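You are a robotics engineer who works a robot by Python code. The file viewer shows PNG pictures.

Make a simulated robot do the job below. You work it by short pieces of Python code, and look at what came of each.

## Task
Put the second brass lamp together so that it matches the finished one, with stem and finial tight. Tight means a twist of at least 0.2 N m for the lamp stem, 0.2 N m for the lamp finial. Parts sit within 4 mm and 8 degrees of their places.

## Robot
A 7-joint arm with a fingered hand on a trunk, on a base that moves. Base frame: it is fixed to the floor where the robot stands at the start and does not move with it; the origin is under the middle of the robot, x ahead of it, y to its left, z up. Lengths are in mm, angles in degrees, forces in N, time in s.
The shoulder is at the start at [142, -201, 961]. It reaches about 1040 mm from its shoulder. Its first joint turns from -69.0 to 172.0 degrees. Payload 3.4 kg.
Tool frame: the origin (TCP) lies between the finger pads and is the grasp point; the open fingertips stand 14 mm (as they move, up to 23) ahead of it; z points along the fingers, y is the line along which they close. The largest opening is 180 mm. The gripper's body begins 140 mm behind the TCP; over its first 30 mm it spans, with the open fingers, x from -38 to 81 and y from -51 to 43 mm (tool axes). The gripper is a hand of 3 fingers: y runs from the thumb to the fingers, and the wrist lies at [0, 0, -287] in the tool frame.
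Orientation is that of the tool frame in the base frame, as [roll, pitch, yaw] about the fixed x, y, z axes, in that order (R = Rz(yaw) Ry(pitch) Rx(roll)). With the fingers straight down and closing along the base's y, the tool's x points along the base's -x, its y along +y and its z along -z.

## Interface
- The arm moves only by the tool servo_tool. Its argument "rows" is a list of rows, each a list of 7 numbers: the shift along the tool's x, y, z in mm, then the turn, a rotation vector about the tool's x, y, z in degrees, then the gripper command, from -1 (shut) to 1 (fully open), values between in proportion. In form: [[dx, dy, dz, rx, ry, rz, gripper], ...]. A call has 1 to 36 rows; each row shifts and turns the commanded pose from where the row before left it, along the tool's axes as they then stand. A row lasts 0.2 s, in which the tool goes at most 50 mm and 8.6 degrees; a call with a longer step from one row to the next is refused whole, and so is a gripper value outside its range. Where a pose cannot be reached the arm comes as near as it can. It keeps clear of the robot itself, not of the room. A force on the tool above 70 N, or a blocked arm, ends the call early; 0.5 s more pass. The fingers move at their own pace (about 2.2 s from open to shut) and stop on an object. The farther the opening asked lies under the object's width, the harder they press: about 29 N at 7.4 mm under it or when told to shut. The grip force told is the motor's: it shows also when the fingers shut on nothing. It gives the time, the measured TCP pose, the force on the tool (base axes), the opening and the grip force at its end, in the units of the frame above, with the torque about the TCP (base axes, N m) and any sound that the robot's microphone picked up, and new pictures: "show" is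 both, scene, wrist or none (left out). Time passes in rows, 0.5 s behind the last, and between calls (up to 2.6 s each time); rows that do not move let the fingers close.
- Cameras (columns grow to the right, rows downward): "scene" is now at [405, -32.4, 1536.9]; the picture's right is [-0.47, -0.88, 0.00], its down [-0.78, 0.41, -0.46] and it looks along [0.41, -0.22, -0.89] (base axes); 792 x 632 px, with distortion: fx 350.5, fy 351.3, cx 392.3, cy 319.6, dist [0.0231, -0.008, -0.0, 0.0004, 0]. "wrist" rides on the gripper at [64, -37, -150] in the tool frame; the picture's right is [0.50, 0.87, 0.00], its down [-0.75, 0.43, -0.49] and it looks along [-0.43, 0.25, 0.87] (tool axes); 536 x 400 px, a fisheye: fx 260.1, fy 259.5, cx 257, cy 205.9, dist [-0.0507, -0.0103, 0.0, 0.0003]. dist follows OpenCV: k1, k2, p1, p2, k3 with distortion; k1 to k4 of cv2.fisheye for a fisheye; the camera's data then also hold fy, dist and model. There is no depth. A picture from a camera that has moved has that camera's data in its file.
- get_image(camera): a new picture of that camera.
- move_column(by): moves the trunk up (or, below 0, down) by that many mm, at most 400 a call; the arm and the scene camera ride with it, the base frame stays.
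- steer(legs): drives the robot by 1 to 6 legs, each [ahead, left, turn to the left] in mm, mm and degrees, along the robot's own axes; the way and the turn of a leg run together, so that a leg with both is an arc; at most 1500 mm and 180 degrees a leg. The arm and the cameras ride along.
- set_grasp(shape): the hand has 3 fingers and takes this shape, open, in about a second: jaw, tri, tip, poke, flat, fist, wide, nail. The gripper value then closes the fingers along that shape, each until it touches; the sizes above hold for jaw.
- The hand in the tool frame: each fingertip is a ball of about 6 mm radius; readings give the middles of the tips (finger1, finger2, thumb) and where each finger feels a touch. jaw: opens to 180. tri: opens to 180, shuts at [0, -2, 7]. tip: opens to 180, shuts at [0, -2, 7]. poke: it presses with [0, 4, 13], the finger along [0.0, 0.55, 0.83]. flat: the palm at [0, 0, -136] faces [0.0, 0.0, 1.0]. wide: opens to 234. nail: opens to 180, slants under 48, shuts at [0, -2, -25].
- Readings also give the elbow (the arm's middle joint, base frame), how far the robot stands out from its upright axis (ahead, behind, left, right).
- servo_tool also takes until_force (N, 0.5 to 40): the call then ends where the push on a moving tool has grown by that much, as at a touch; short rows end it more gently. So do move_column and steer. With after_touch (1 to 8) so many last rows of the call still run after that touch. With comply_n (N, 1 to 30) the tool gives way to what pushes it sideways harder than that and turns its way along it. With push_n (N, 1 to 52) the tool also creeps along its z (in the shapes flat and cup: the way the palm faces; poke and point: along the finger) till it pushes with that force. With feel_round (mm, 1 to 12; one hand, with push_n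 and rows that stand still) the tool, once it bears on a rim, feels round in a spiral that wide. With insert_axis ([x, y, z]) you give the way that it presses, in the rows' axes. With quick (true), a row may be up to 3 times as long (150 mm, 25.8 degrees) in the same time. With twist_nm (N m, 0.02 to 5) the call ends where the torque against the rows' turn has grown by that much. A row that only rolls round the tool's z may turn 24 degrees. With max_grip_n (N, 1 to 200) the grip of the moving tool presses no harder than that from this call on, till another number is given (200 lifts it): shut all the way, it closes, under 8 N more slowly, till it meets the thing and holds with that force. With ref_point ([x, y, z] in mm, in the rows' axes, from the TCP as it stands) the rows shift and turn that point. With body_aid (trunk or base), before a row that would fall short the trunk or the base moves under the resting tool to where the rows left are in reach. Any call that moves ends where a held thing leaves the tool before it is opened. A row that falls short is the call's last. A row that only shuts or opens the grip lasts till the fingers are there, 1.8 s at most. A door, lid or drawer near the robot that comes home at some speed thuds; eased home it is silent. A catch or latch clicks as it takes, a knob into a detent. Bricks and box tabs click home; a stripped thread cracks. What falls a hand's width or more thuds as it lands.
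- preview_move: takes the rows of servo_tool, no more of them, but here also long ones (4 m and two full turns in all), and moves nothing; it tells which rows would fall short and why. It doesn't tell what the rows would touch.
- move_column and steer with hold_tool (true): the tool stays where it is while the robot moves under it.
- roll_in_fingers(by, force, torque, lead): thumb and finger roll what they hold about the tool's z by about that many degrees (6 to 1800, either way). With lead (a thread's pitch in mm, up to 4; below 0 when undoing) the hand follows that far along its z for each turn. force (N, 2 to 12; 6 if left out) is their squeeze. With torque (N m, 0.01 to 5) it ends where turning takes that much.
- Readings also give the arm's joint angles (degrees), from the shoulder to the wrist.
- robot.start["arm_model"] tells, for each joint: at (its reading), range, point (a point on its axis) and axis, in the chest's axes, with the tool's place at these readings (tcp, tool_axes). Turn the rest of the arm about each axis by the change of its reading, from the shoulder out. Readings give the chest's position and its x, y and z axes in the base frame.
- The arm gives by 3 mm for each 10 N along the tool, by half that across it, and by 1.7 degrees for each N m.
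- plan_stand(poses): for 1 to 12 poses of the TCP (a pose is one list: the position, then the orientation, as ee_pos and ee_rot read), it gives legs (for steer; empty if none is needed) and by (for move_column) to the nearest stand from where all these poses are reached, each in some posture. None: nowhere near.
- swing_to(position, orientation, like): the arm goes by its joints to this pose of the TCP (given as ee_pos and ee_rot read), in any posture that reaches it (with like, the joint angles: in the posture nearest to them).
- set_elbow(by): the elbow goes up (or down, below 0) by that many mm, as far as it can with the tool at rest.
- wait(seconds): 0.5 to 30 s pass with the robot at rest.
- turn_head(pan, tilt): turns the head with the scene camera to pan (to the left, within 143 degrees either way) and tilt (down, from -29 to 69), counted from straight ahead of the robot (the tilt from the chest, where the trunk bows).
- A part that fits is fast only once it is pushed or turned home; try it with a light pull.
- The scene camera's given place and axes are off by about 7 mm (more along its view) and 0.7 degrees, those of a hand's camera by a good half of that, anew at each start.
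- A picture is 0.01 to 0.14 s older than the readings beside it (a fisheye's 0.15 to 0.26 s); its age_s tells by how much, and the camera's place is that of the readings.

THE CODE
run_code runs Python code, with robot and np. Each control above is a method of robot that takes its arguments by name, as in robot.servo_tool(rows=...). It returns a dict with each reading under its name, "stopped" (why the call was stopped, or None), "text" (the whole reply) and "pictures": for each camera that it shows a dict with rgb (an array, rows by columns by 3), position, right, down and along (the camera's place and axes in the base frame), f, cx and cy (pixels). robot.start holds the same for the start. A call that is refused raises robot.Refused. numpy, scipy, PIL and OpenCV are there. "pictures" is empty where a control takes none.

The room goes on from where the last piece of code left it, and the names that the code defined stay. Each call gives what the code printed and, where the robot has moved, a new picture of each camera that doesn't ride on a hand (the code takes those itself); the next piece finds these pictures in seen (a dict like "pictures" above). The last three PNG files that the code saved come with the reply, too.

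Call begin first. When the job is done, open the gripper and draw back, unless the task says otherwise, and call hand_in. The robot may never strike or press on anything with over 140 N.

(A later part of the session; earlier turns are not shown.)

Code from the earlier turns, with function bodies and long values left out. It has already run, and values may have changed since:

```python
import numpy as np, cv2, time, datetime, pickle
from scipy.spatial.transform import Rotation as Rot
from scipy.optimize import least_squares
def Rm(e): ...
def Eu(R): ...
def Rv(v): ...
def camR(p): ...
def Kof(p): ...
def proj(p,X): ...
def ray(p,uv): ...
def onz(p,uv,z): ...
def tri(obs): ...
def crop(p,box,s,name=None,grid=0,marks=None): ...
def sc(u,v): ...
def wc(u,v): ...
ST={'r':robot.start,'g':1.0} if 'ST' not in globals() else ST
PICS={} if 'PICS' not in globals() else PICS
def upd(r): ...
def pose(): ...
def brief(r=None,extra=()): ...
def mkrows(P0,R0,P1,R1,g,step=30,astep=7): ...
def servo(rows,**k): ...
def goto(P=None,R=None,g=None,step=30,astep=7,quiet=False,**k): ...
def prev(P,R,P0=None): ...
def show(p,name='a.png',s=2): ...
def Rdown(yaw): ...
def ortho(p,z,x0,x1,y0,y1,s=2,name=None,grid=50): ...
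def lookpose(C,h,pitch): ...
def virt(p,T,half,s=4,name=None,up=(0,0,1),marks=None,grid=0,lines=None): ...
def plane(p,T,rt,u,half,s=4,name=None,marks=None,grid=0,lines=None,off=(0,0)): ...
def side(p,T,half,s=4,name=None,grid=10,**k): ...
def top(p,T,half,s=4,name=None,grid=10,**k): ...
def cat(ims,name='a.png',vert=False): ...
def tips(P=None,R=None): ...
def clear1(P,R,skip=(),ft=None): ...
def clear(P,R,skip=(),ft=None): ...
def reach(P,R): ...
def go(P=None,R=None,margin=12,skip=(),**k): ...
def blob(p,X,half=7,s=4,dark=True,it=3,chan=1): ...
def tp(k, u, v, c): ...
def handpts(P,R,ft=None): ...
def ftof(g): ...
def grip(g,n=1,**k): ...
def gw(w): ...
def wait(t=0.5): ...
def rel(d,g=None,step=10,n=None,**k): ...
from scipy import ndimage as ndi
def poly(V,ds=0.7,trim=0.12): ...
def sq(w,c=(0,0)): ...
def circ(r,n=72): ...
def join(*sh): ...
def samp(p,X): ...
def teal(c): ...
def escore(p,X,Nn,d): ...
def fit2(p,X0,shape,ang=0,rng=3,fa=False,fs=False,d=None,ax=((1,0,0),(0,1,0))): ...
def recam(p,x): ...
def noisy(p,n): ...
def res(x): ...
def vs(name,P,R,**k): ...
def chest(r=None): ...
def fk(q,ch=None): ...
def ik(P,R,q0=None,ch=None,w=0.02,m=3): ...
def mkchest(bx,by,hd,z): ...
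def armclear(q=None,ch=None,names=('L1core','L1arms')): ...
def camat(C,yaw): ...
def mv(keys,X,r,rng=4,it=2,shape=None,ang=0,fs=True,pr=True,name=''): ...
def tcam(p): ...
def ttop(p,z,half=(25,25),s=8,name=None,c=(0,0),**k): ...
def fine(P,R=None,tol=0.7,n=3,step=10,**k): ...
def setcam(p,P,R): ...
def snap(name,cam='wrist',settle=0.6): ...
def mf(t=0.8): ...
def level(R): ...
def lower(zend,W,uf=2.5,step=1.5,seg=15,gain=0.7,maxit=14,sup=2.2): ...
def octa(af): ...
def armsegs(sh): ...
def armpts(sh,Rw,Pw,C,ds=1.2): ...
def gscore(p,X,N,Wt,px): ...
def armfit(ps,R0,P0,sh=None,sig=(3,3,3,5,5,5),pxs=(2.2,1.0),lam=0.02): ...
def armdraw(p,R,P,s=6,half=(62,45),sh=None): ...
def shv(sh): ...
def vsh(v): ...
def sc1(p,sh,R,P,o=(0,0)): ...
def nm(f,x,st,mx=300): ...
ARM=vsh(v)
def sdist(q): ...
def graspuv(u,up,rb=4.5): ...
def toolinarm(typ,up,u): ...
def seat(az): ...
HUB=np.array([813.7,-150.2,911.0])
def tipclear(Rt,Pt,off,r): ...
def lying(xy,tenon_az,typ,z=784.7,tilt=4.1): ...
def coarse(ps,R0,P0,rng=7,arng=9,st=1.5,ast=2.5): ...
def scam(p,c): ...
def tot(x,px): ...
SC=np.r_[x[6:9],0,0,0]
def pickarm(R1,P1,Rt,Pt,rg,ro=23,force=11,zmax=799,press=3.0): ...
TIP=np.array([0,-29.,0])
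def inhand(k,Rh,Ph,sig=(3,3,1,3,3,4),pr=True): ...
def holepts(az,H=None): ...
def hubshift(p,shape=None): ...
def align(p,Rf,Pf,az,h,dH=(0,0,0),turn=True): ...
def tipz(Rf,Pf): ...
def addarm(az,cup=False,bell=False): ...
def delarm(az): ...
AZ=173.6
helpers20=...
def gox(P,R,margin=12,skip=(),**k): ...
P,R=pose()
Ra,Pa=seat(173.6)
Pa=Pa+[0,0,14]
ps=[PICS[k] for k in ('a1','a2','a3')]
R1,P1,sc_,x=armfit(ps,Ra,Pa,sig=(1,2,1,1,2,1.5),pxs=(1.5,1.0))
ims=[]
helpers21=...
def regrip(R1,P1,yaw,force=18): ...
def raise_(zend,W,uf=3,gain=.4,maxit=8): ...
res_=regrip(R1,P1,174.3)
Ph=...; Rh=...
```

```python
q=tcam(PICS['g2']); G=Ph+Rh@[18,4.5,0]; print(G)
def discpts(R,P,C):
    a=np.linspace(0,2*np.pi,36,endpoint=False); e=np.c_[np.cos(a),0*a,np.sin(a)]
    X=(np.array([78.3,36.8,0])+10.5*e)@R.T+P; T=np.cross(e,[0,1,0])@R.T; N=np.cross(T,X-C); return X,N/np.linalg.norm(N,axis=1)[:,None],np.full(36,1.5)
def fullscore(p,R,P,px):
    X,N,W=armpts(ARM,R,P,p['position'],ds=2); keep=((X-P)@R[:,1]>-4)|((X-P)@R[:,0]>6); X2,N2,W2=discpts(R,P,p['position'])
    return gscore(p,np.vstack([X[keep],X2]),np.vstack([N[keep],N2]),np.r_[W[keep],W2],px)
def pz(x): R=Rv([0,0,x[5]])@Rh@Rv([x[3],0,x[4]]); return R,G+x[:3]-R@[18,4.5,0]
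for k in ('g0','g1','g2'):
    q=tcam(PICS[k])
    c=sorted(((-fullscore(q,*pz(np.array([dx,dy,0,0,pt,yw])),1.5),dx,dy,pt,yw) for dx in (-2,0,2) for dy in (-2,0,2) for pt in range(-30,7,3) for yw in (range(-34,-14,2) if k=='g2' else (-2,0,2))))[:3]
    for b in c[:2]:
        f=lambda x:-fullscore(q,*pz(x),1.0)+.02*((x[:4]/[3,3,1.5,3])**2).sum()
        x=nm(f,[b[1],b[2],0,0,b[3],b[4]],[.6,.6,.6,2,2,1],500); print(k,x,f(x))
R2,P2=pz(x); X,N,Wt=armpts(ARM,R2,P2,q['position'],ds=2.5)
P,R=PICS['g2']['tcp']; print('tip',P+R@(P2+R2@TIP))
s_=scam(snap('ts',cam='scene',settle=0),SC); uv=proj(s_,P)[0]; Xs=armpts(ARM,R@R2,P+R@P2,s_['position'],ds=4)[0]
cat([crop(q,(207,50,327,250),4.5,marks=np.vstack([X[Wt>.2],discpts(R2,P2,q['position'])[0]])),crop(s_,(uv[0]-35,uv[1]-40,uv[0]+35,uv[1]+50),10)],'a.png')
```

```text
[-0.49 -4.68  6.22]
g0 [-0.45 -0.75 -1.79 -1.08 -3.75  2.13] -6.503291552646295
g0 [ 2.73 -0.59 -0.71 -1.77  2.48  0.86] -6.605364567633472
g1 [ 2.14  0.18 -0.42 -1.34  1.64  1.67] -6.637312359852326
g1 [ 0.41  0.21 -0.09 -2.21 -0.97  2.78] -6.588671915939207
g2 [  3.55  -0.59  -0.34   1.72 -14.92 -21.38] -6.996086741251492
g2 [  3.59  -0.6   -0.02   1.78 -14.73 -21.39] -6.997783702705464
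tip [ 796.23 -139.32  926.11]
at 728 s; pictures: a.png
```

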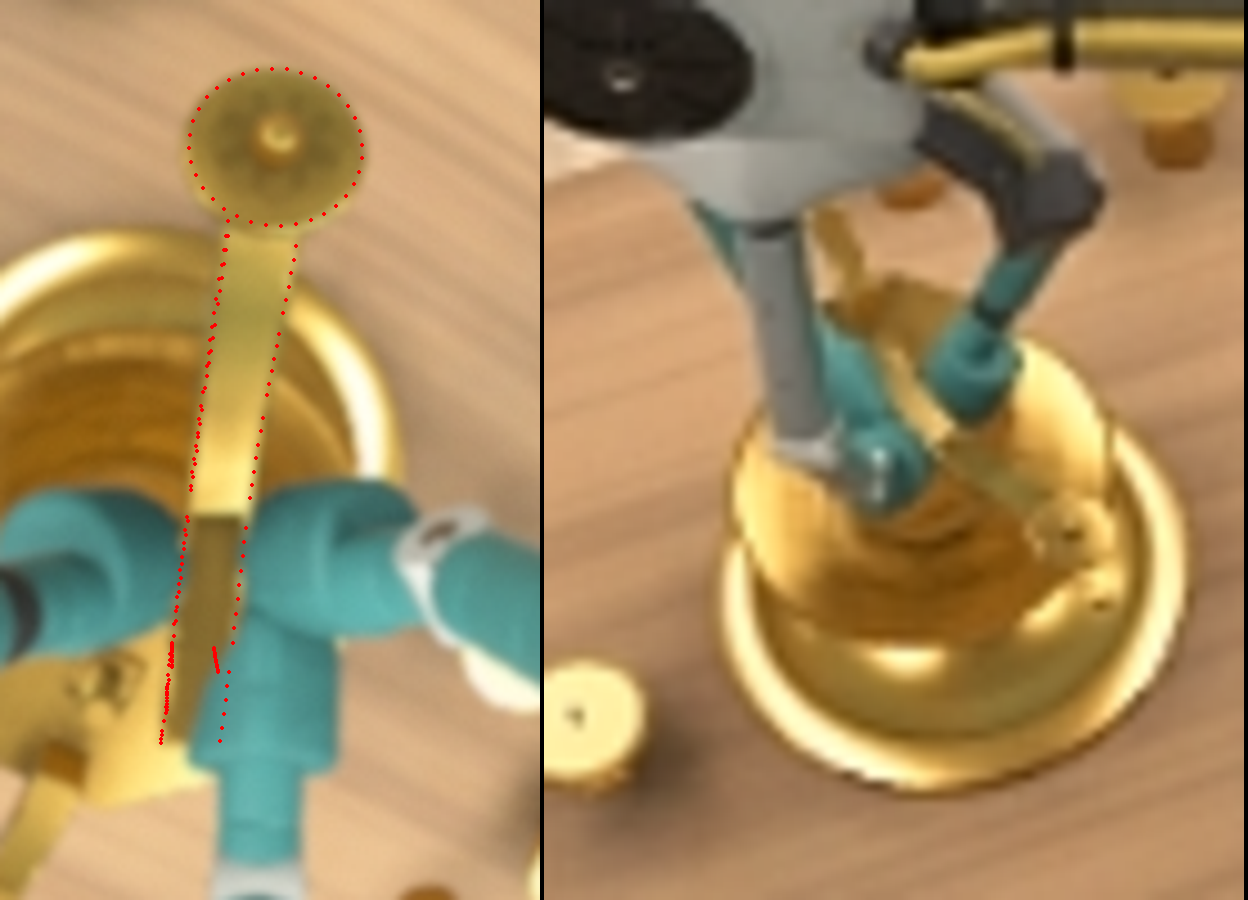

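```python
def topfit(k,x0,pr=True):
    q=tcam(PICS[k]); f=lambda x:-fullscore(q,*pz(x),1.0)+.02*(((x-x0)[:4]/[2,2,1,2])**2).sum()
    c=min((-fullscore(q,*pz(x0+[0,0,0,0,a,b]),1.5),a,b) for a in range(-12,13,2) for b in range(-6,7,2))
    x=nm(f,x0+[0,0,0,0,c[1],c[2]],[.5,.5,.5,1.5,1.5,1],400)
    if pr: R,P=pz(x); print(k,x,round(f(x),2),'tip',P+R@TIP,'disc',proj(q,P+R@[78.3,36.8,0])[0])
    return x
x2=topfit('g2',x)
wait(1.5); snap('g3',settle=0); x3=topfit('g3',x2); brief(extra=('touch','fingertips'))
Rf,Pf=pz(x3); Ra,Pa=seat(83.6); RI=Ra@Rf.T; PI=Pa-RI@Pf; print(PI,Eu(RI),reach(PI+[0,0,50],RI),clear(PI+[0,0,50],RI),clear1(PI,RI,skip=('L2hub',)))
```

```text
g2 [  3.76  -0.58   0.09   2.01 -14.23 -21.56] -7.04 tip [-21.09   4.53  33.82] disc [267.95  81.8 ]
g3 [  3.9   -0.56   0.3    1.96 -13.49 -21.82] -7.04 tip [-20.56   4.55  34.36] disc [267.5   81.91]
t 729.4 pos [773.9, -142.7, 959.5] rot [179.8, 0.2, 174.4] F [-0.1, -0.4, -1.3] T [0.01, -0.03, -0.02] w 10.9 gf 18.4   ('touch', [[6.8, 0.7, 6.9], None, [1.3, -10.4, 6.0]]) ('fingertips', [[8.7, 2.2, 6.3], [3.0, 5.5, 2.6], [0.4, -13.3, 5.6]])
[ 820.82 -117.27  920.53] [-174.84  -13.76   59.86] (True, 'every row is in reach') (27.2, 'L2post') (2.9, 'L2post')
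at 729 s; pictures: scene
```

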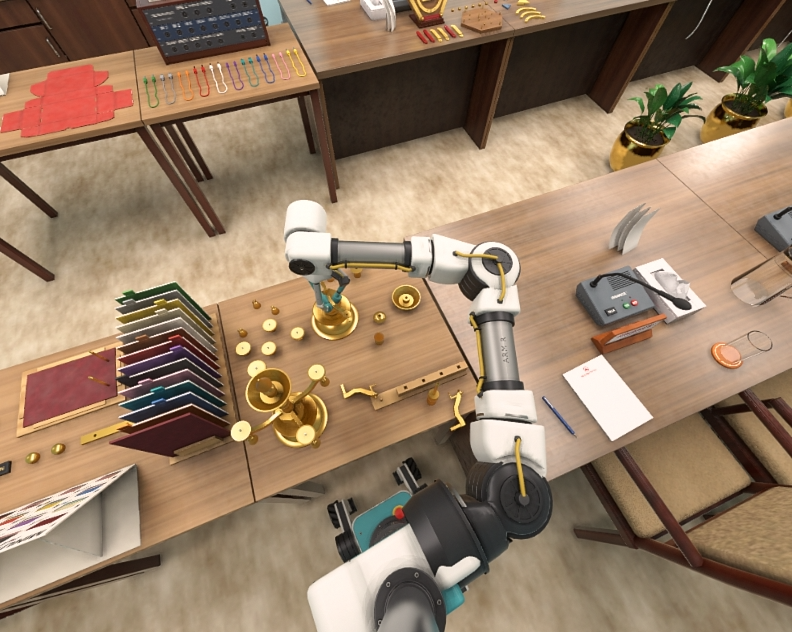

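```python
rel([0,0,14],step=5)
go(PI+[0,0,52],RI,astep=6,quiet=True)
go(PI+[0,0,40],RI,quiet=True,step=6,margin=5)
p=snap('i1'); x4=topfit('i1',x3); brief(extra=('touch','fingertips')); Rf,Pf=pz(x4); P,R=p['tcp']
s_=scam(snap('ts',cam='scene',settle=0),SC); uv=proj(s_,P+R@(Pf+Rf@[35,5,0]))[0]
dH=hubshift(p,join(sq(7.9,(0,-22.2)),sq(7.9,(-22.2,0)),sq(7.9,(0,22.2)))); print(dH)
X,N,Wt=armpts(ARM,R@Rf,P+R@Pf,p['position'],ds=2.5)
M=np.vstack([X[Wt>.2],discpts(R@Rf,P+R@Pf,p['position'])[0]]+[holepts(a,HUB+dH) for a in (83.6,173.6,-96.4)])
Xs,_,Ws=armpts(ARM,R@Rf,P+R@Pf,s_['position'],ds=5); Ms=np.vstack([Xs[Ws>.2],discpts(R@Rf,P+R@Pf,s_['position'])[0][::4]]+[holepts(a) for a in (83.6,173.6,-96.4)])
bx=(uv[0]-28,uv[1]-25,uv[0]+32,uv[1]+25)
cat([crop(p,(197,50,327,250),4.5,marks=M),cat([crop(s_,bx,9),crop(s_,bx,9,marks=Ms)],None,True)],'a.png')
```

```text
i1 [  4.23  -1.28   0.11   2.29 -10.21 -22.59] -7.8 tip [-18.68   3.32  35.61] disc [265.27  82.57]
t 737.6 pos [820.0, -118.0, 959.9] rot [-174.8, -13.5, 59.5] F [-0.1, 0.3, -1.0] T [-0.05, 0.02, 0.0] w 10.1 gf 18.2   ('touch', [[6.5, 0.9, 6.1], None, [1.1, -10.5, 7.5]]) ('fingertips', [[8.9, 1.3, 7.2], [1.9, 4.0, 2.7], [-0.5, -13.9, 6.8]])
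[-0.59 -0.78  0.25]
at 738 s; pictures: scene, a.png
```

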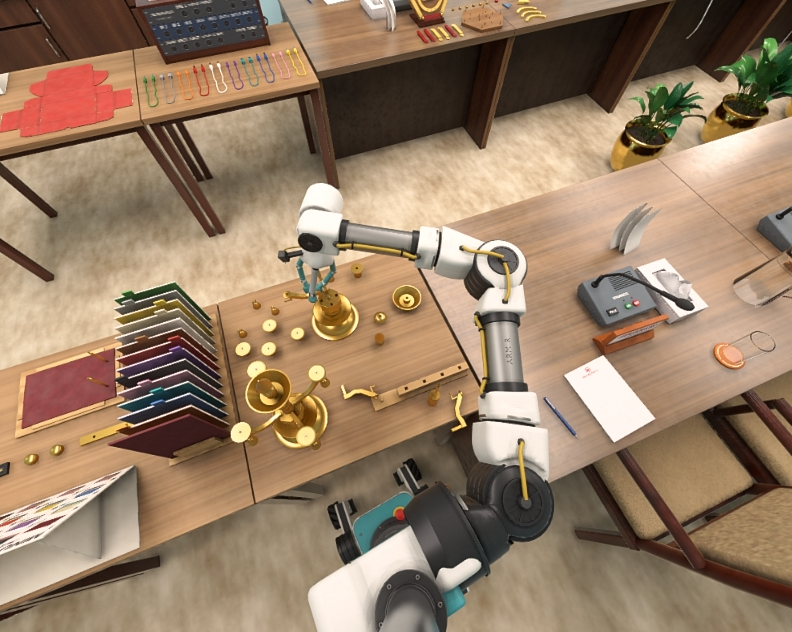

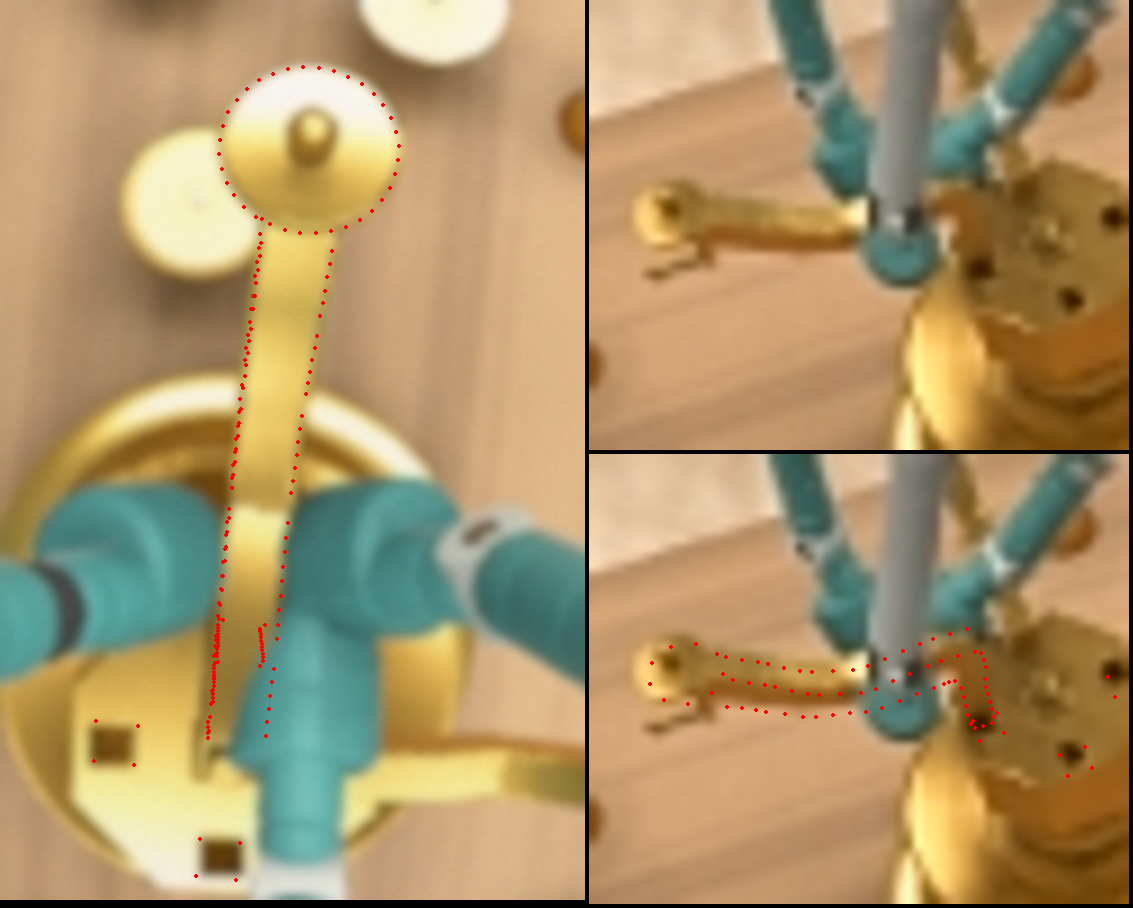

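```python
def regscene(s_,azs):
    """turn the head camera a little so the dark holes match"""
    g=ndi.gaussian_filter(s_['rgb'][:,:,1].astype(float),.7); U=proj(s_,[seat(a)[1] for a in azs])
    f=lambda d:ndi.map_coordinates(g,[U[:,1]+d[1],U[:,0]+d[0]],order=3).sum()
    d=min(((f((a,b)),a,b) for a in np.arange(-3,3.1,.25) for b in np.arange(-3,3.1,.25)))[1:]
    q=dict(s_); Rc=camR(s_); dist=np.linalg.norm(HUB-s_['position'])
    J=np.array([(proj(s_,HUB+Rc[:,i])-proj(s_,HUB))[0] for i in (0,1)]).T
    q['position']=s_['position']-Rc[:,:2]@np.linalg.solve(J,d); return q,d
s2_,d=regscene(s_,(173.6,-96.4)); print(d)
P,R=p['tcp']; Pq=P-dH; q=tcam(p)
def f(x):
    Rf,Pf=pz(x); return -fullscore(q,Rf,Pf,1.0)-gscore(s2_,*armpts(ARM,R@Rf,Pq+R@Pf,s2_['position'],ds=2),.8)-.4*gscore(s2_,*discpts(R@Rf,Pq+R@Pf,s2_['position']),.8)+.03*(((x-x4)[:4]/[2,2,1,2])**2).sum()
for pt in (-6,0,5): 
    x5=nm(f,x4+[0,0,0,0,pt,0],[.5,.5,.5,1.5,1.5,1],400); print(x5,f(x5))
x5=min((nm(f,x4+[0,0,0,0,pt,0],[.5,.5,.5,1.5,1.5,1],400) for pt in (-6,0,5)),key=f); Rf,Pf=pz(x5)
align(p,Rf,Pf,83.6,4,dH)
W=mf(.6)
r=rel([0,0,-12],step=.7,until_force=1.5); brief(); print(tipz(Rf,Pf)-seat(83.6)[1],mf(.6)-W)
p=snap('i3',settle=0); s_=snap('ts',cam='scene',settle=0); topfit('i3',x5)
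cat([crop(p,(197,50,327,250),3.5),crop(s_,bx,12)],'a.png')
```

```text
(np.float64(-0.75), np.float64(-1.0))
[  3.96  -1.33   0.08   1.48 -11.54 -22.22] -17.649528059818344
[  4.18  -1.21   0.5    1.99 -11.12 -22.58] -17.640874981637275
[  4.14  -1.15   0.44   2.28 -11.21 -22.74] -17.601863618977973
tip now [-0.93  1.29  9.95] turn [-1.65  0.58 -0.07]
t 741.5 pos [822.4, -118.0, 951.0] rot [-175.2, -11.6, 59.8] F [0.7, -0.4, -1.5] T [-0.04, 0.01, 0.03] w 10.0 gf 18.1 STOP: stopped in row 8: the force on the tool changed by as much as was asked; the commanded pose now lies on the row's line, as far along as the tool got
[ 0.95 -0.63  1.6 ] [-0.07  0.16  0.  ]
i3 [  3.53  -1.64   0.87   0.48 -17.26 -21.87] -8.22 tip [-22.24   4.9   33.18] disc [264.27  79.61]
at 742 s; pictures: scene, a.png
```

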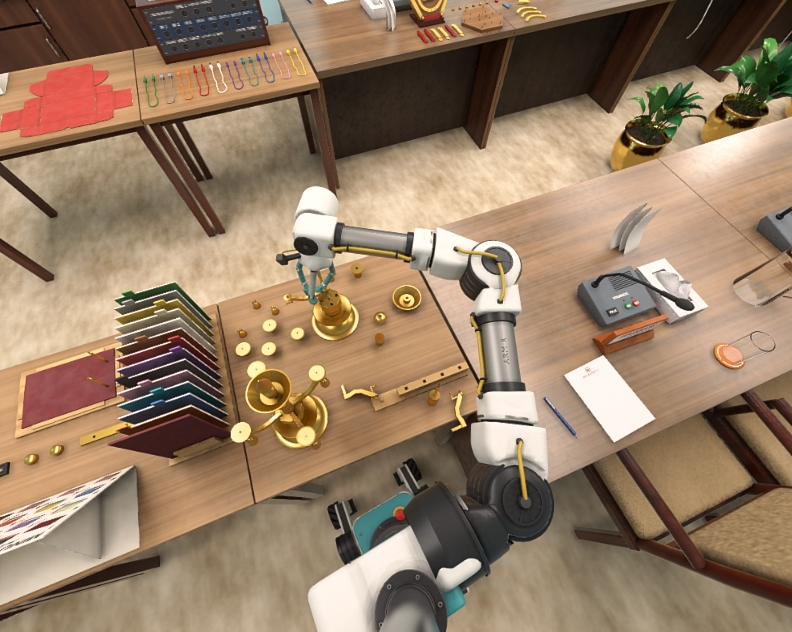

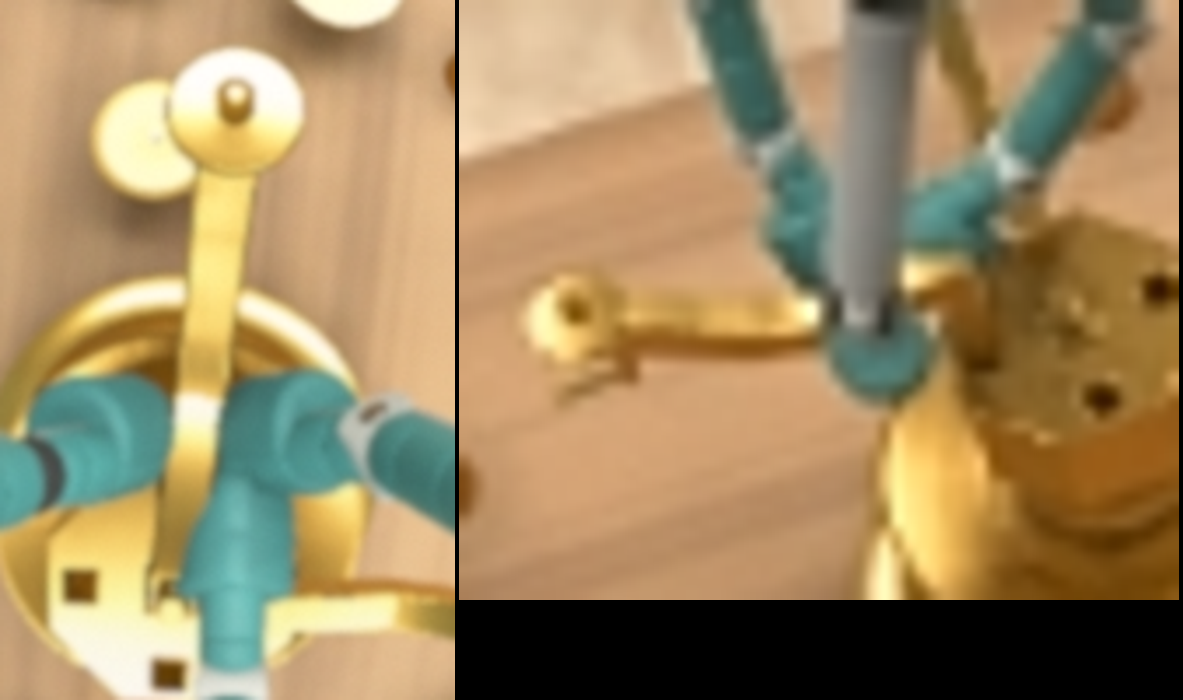

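```python
HS=join(sq(7.9,(0,-22.2)),sq(7.9,(-22.2,0)))
def both(x0,azs=(173.6,-96.4),shape=HS,pts=(-5,0,4)):
    p=snap('i1'); s_=scam(snap('ts',cam='scene',settle=0),SC); s2,d=regscene(s_,azs); dH=hubshift(p,shape)
    P,R=p['tcp']; Pq=P-dH; q=tcam(p)
    def f(x):
        Rf,Pf=pz(x); return -fullscore(q,Rf,Pf,1.0)-gscore(s2,*armpts(ARM,R@Rf,Pq+R@Pf,s2['position'],ds=2),.8)-.4*gscore(s2,*discpts(R@Rf,Pq+R@Pf,s2['position']),.8)+.03*(((x-x0)[:4]/[2,2,1,2])**2).sum()
    xs=[nm(f,x0+[0,0,0,0,pt,0],[.5,.5,.5,1.5,1.5,1],350) for pt in pts]
    for x in xs: print('   ',x,round(f(x),2))
    return min(xs,key=f),p,dH,s2
P,R=PICS['i3']['tcp']; dH=hubshift(PICS['i3'],HS); print('at touch',dH,P+R@(Pf+Rf@TIP)-seat(83.6)[1]-dH)
rel([0,0,3],n=2)
x6,p,dH,s2=both(np.array([3.7,-1.5,.5,1.2,-16,-22.2])); Rf,Pf=pz(x6); P,R=p['tcp']; print(dH,P+R@(Pf+Rf@TIP)-seat(83.6)[1]-dH)
X,N,Wt=armpts(ARM,R@Rf,P+R@Pf,p['position'],ds=2.5)
M=np.vstack([X[Wt>.2],discpts(R@Rf,P+R@Pf,p['position'])[0]]+[holepts(a,HUB+dH) for a in (83.6,173.6,-96.4)])
Xs,_,Ws=armpts(ARM,R@Rf,P-dH+R@Pf,s2['position'],ds=5); Ms=np.vstack([Xs[Ws>.2],discpts(R@Rf,P-dH+R@Pf,s2['position'])[0][::4]]+[holepts(a) for a in (83.6,173.6,-96.4)])
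cat([crop(p,(197,50,327,250),4.5,marks=M),cat([crop(s2,bx,9),crop(s2,bx,9,marks=Ms)],None,True)],'a.png')
```

```text
at touch [ 0.92 -0.54  0.18] [-0.08  0.45  0.85]
    [  4.43  -1.89   0.58  -1.45 -10.71 -21.66] -18.09
    [  4.53  -1.88   0.67  -1.79 -10.68 -21.5 ] -18.13
    [  4.36  -1.72   0.59   0.02 -11.09 -22.32] -18.09
[ 0.71 -0.91  0.31] [1.61 1.04 2.37]
at 744 s; pictures: scene, a.png
```

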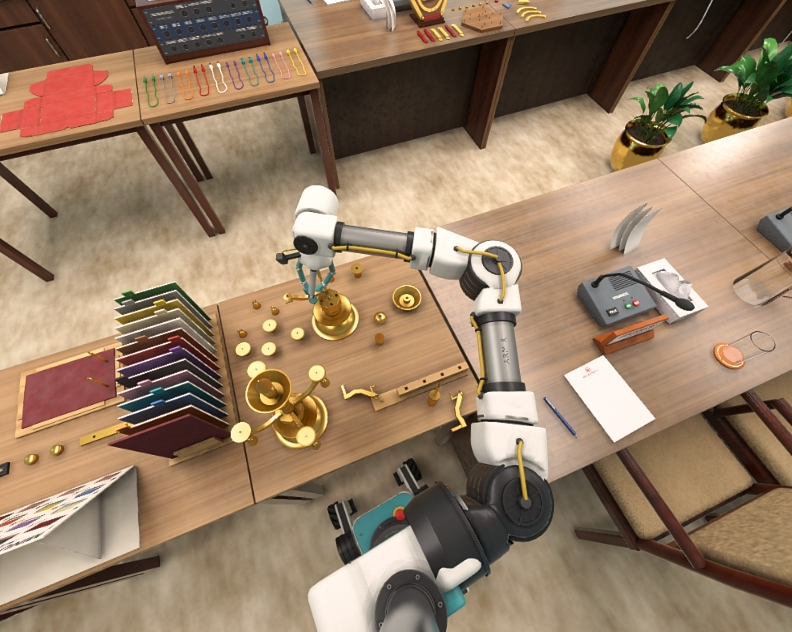

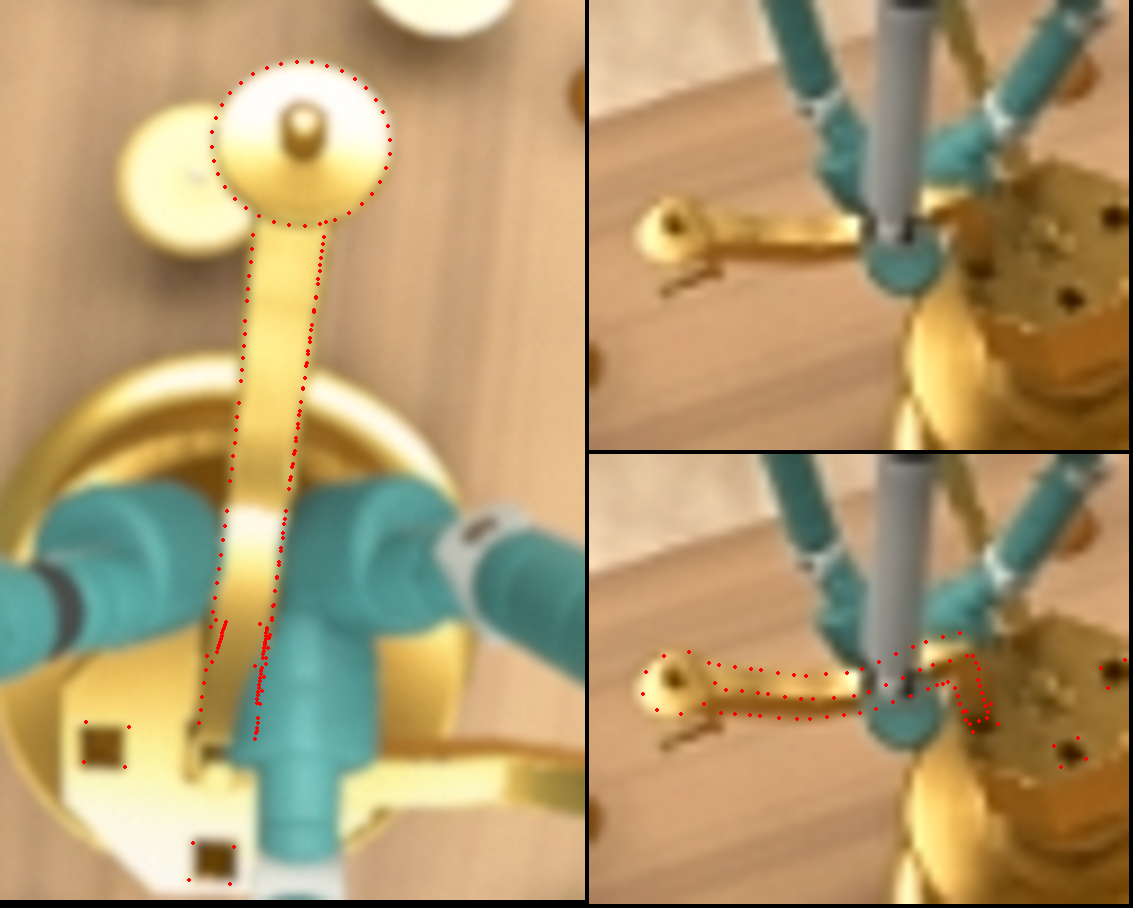

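```python
W=np.array([0,0,-1.25])
rel([-1.3,-0.8,0],n=1)
r=rel([0,0,-9],step=.6,until_force=2); brief(); print(tipz(Rf,Pf)-seat(83.6)[1],mf(.8)-W)
p=snap('i3',settle=0); s_=snap('ts',cam='scene',settle=0)
cat([crop(p,(197,50,327,250),3.5),crop(s_,bx,12)],'a.png')
```

```text
t 747.3 pos [819.7, -117.3, 949.3] rot [-175.2, -11.6, 59.8] F [-0.1, -0.4, -0.6] T [-0.02, 0.0, 0.02] w 10.4 gf 18.1 STOP: stopped in row 10: the force on the tool changed by as much as was asked; the commanded pose now lies on the row's line, as far along as the tool got
[-0.38  1.26 -0.73] [-0.02 -0.39  0.51]
at 748 s; pictures: scene, a.png
```

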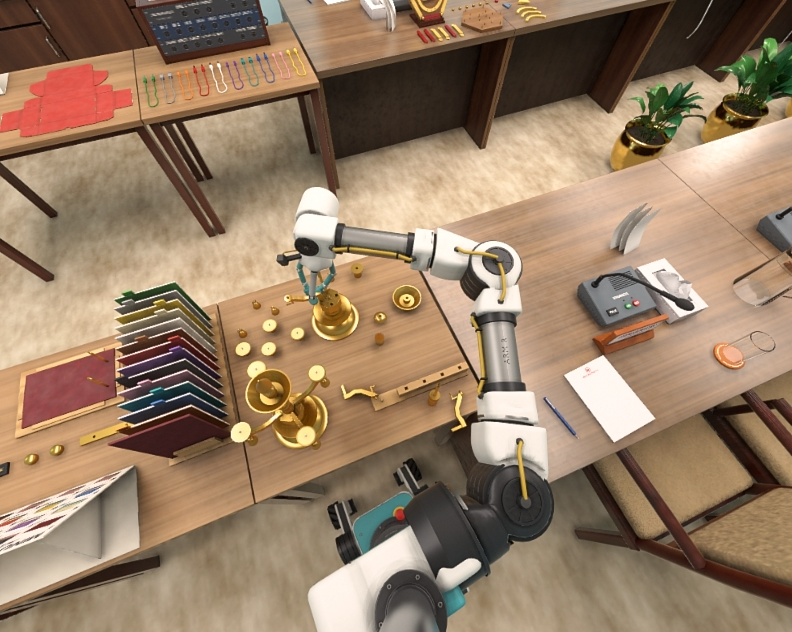

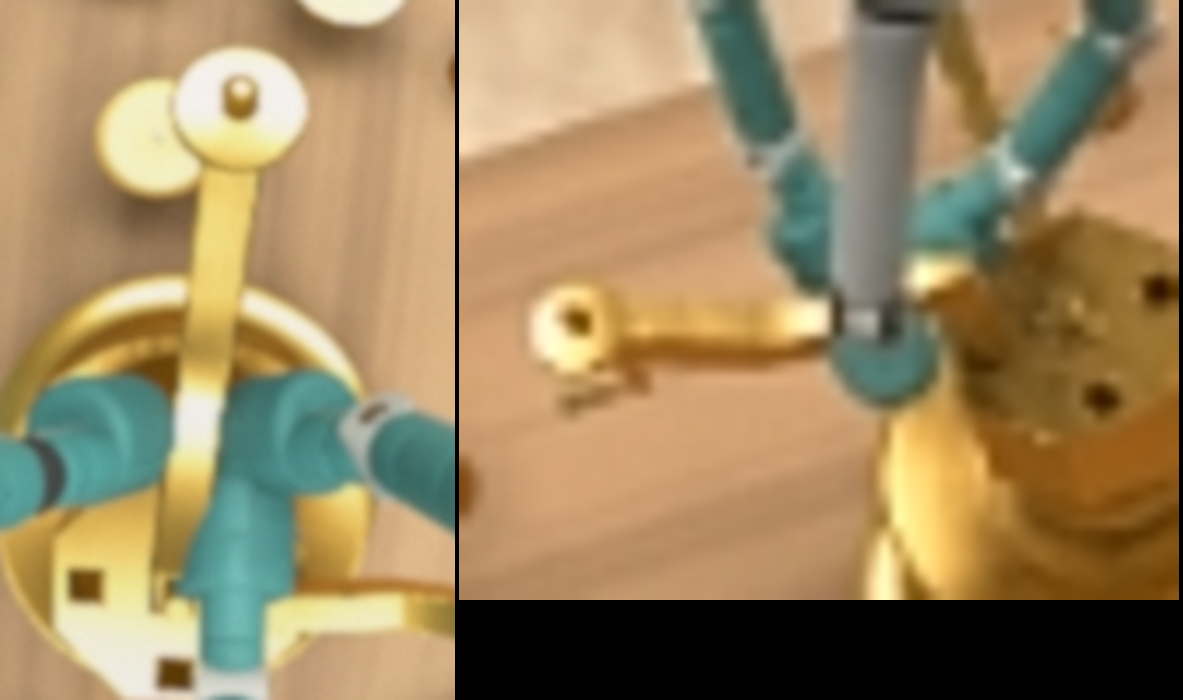

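```python
x7,p,dH,s2=both(np.array([4.3,-1.7,.5,0,-15,-22]),pts=(-8,-3,3)); Rf,Pf=pz(x7); P,R=p['tcp']; print(dH,P+R@(Pf+Rf@TIP)-seat(83.6)[1]-dH, ST['r']['fingertips'],ST['r']['mean force'])
X,N,Wt=armpts(ARM,R@Rf,P+R@Pf,p['position'],ds=2.5)
M=np.vstack([X[Wt>.2],discpts(R@Rf,P+R@Pf,p['position'])[0]]+[holepts(a,HUB+dH) for a in (83.6,173.6,-96.4)])
Xs,_,Ws=armpts(ARM,R@Rf,P-dH+R@Pf,s2['position'],ds=5); Ms=np.vstack([Xs[Ws>.2],discpts(R@Rf,P-dH+R@Pf,s2['position'])[0][::4]]+[holepts(a) for a in (83.6,173.6,-96.4)])
def sharp(p):
    q=dict(p); f=p['rgb'].astype(np.float32); q['rgb']=np.clip((f+1.2*(f-cv2.GaussianBlur(f,(0,0),1.2)))*1.25,0,255).astype(np.uint8); return q
bx2=(bx[0],bx[1]+12,bx[2],bx[3]-8)
cat([crop(p,(197,50,327,250),4.2,marks=M),cat([crop(sharp(s2),bx2,14),crop(sharp(s2),bx2,14,marks=Ms)],None,True)],'a.png')
```

```text
[  3.97  -1.91  -1.08  -2.46 -16.38 -20.17] -18.27
    [  4.34  -2.04  -0.04  -0.64 -15.   -20.75] -18.47
    [  4.68  -1.84   1.9   -1.96 -11.19 -21.03] -18.65
[ 0.51 -0.32  0.11] [-0.11  1.15 -1.65] [[8.9, 1.3, 7.2], [3.1, 4.3, 3.3], [-0.5, -13.9, 6.8]] [-0.15, -0.11, -1.01]
at 749 s; pictures: scene, a.png
```

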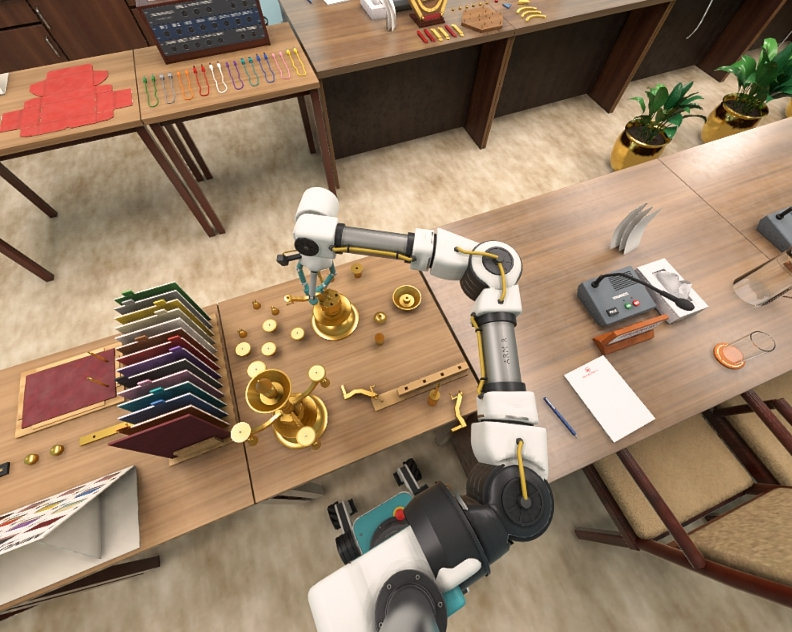

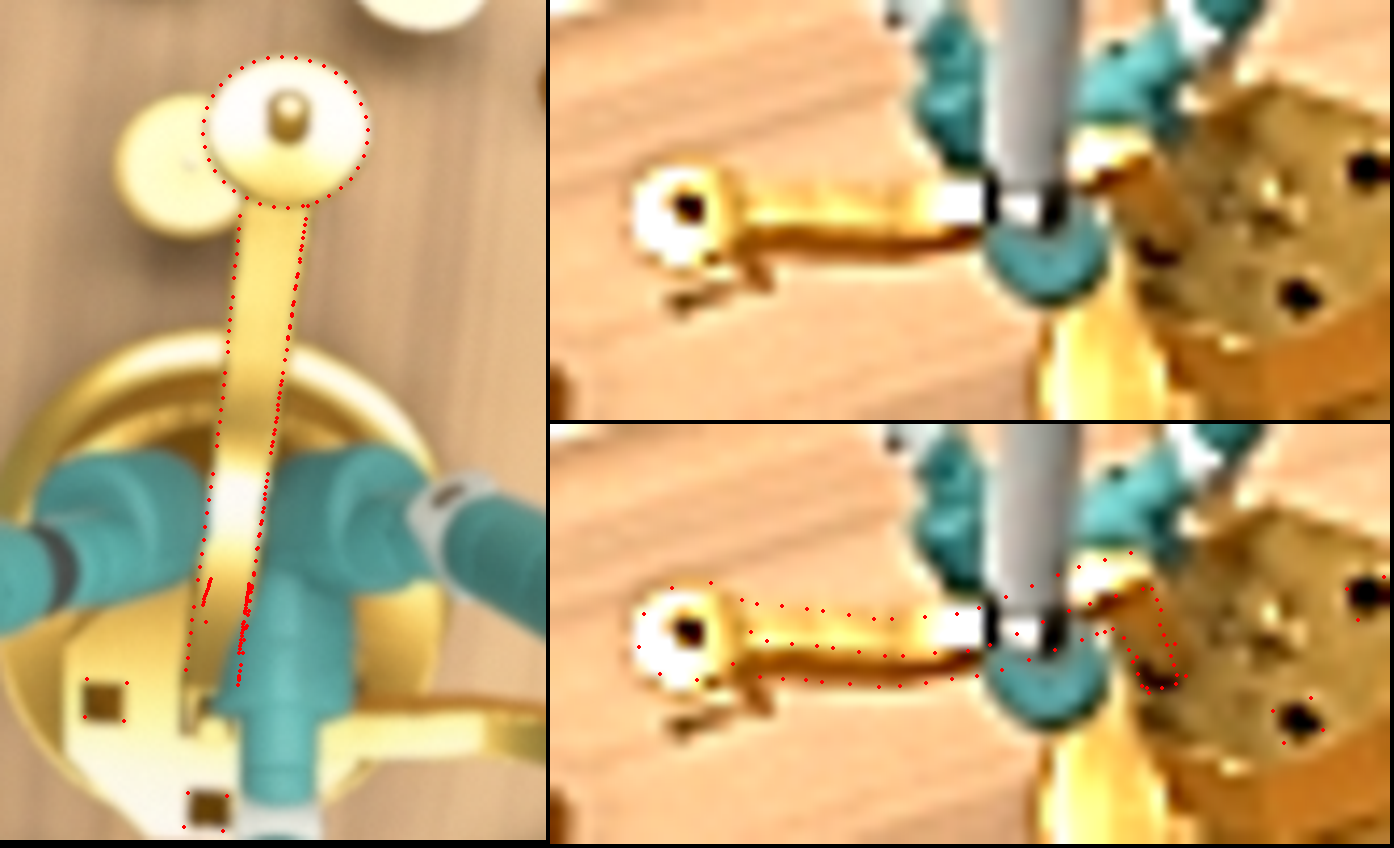

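```python
def crosspts(R,P,C,idx=(0,)):
    X=[];T=[]
    for i in idx:
        for w in np.linspace(-3,3,6): X.append([*ARM['top'][i],w]); T.append([0,0,1])
    X=np.array(X)@R.T+P; T=np.array(T,float)@R.T; N=np.cross(T,X-C); return X,N/np.linalg.norm(N,axis=1)[:,None],np.ones(len(X))
def both(x0,azs=(173.6,-96.4),shape=HS,pts=(-5,0,4),new=True):
    if new: snap('i1'); snap('ts',cam='scene',settle=0)
    p=PICS['i1']; s_=scam(PICS['ts'],SC); s2,d=regscene(s_,azs); dH=hubshift(p,shape)
    P,R=p['tcp']; Pq=P-dH; q=tcam(p)
    def f(x):
        Rf,Pf=pz(x); return -fullscore(q,Rf,Pf,1.0)-.12*gscore(q,*crosspts(Rf,Pf,q['position']),1.0)-gscore(s2,*armpts(ARM,R@Rf,Pq+R@Pf+[0,0,x[6]],s2['position'],ds=2),.7)-.4*gscore(s2,*discpts(R@Rf,Pq+R@Pf+[0,0,x[6]],s2['position']),.7)+.03*(((x-x0)[:4]/[2,2,.2,1.5])**2).sum()+.05*x[6]**2
    x0=np.r_[x0[:6],0]
    xs=[nm(f,x0+[0,0,0,0,pt,0,0],[.5,.5,.2,1.5,1.5,1,.5],400) for pt in pts]
    for x in xs: Rf,Pf=pz(x); print('   ',x,round(f(x),2),'tip err',P+R@(Pf+Rf@TIP)-seat(AZ)[1]-dH)
    return min(xs,key=f),p,dH,s2
AZ=83.6
rel([0,0,12],n=3)
x7,p,dH,s2=both(np.array([4.2,-1.8,.3,0,-15,-21.5]),pts=(-7,-2,3)); Rf,Pf=pz(x7); P,R=p['tcp']
X,N,Wt=armpts(ARM,R@Rf,P+R@Pf,p['position'],ds=2.5)
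M=np.vstack([X[Wt>.2],discpts(R@Rf,P+R@Pf,p['position'])[0],crosspts(R@Rf,P+R@Pf,p['position'],(0,2))[0]])
Pw=P-dH+R@Pf+[0,0,x7[6]]; Xs,_,Ws=armpts(ARM,R@Rf,Pw,s2['position'],ds=5); Ms=np.vstack([Xs[Ws>.2],discpts(R@Rf,Pw,s2['position'])[0][::4],np.array([[75,8,0],[91.5,8.6,0]])@(R@Rf).T+Pw])
cat([crop(p,(197,50,327,250),4.2,marks=M),cat([crop(sharp(s2),bx2,14),crop(sharp(s2),bx2,14,marks=Ms)],None,True)],'a.png')
```

```text
[  4.1   -1.97   0.34  -1.58 -14.71 -20.8    0.43] -18.86 tip err [-0.95 -2.34 12.27]
    [  4.03  -2.12   0.34  -0.25 -14.62 -21.13   0.38] -18.82 tip err [-1.66 -2.19 12.21]
    [  4.21  -1.91   0.36  -2.26 -12.2  -21.17  -0.23] -18.88 tip err [-0.09 -0.91 11.46]
at 751 s; pictures: scene, a.png
```

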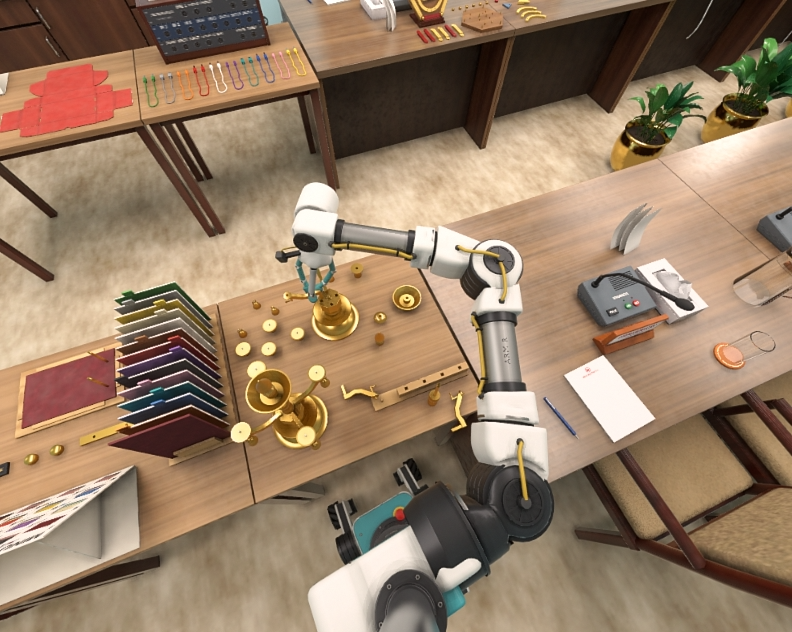

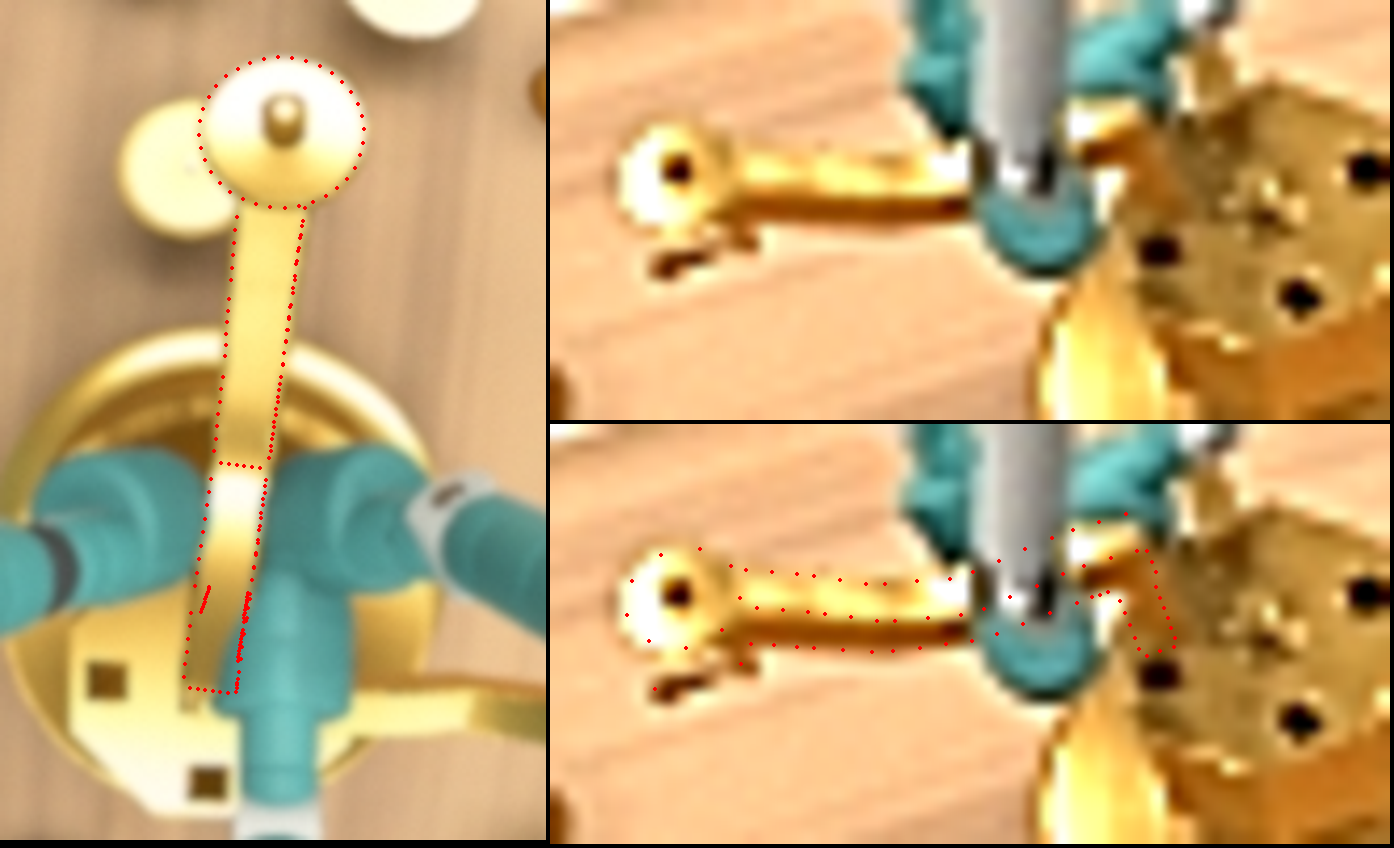

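```python
helpers22=r'''
def sharp(p,g=1.15):
    q=dict(p); q.pop('_f',None); f=p['rgb'].astype(np.float32); q['rgb']=np.clip((f+.8*(f-cv2.GaussianBlur(f,(0,0),1.2)))*g,0,255).astype(np.uint8); return q
def aimhead(T,uv=(690,545)):
    p=robot.get_image(camera='scene')['pictures']['scene']; c,A=chest(); pan0,tilt0=ST['r']['head pan, tilt']
    H=lambda a,b:A@Rv([0,0,a])@Rv([0,b,0])
    M=H(pan0,tilt0).T@camR(p)
    def f(x):
        q=dict(p); q['right'],q['down'],q['along']=(H(*x)@M).T; v=ray(q,uv); t=np.array(T)-p['position']; return (v-t/np.linalg.norm(t))*100
    o=least_squares(f,[30 if uv[0]>400 else -40,20],bounds=([-140,-28],[140,68]))
    r=upd(robot.turn_head(pan=float(o.x[0]),tilt=float(o.x[1]))); return o.x,proj(r['pictures']['scene'],T)[0]
'''
open('h22.py','w').write(helpers22); exec(helpers22)
print(aimhead([815,-115,930]))
s_=scam(snap('ts',cam='scene',settle=0.5),SC)
cat([virt(sharp(s_),[815,-110,930],(90,55),7)],'a.png')
```

```text
(array([52.42, 39.23]), array([657.8 , 588.97]))
at 753 s; pictures: scene, a.png
```

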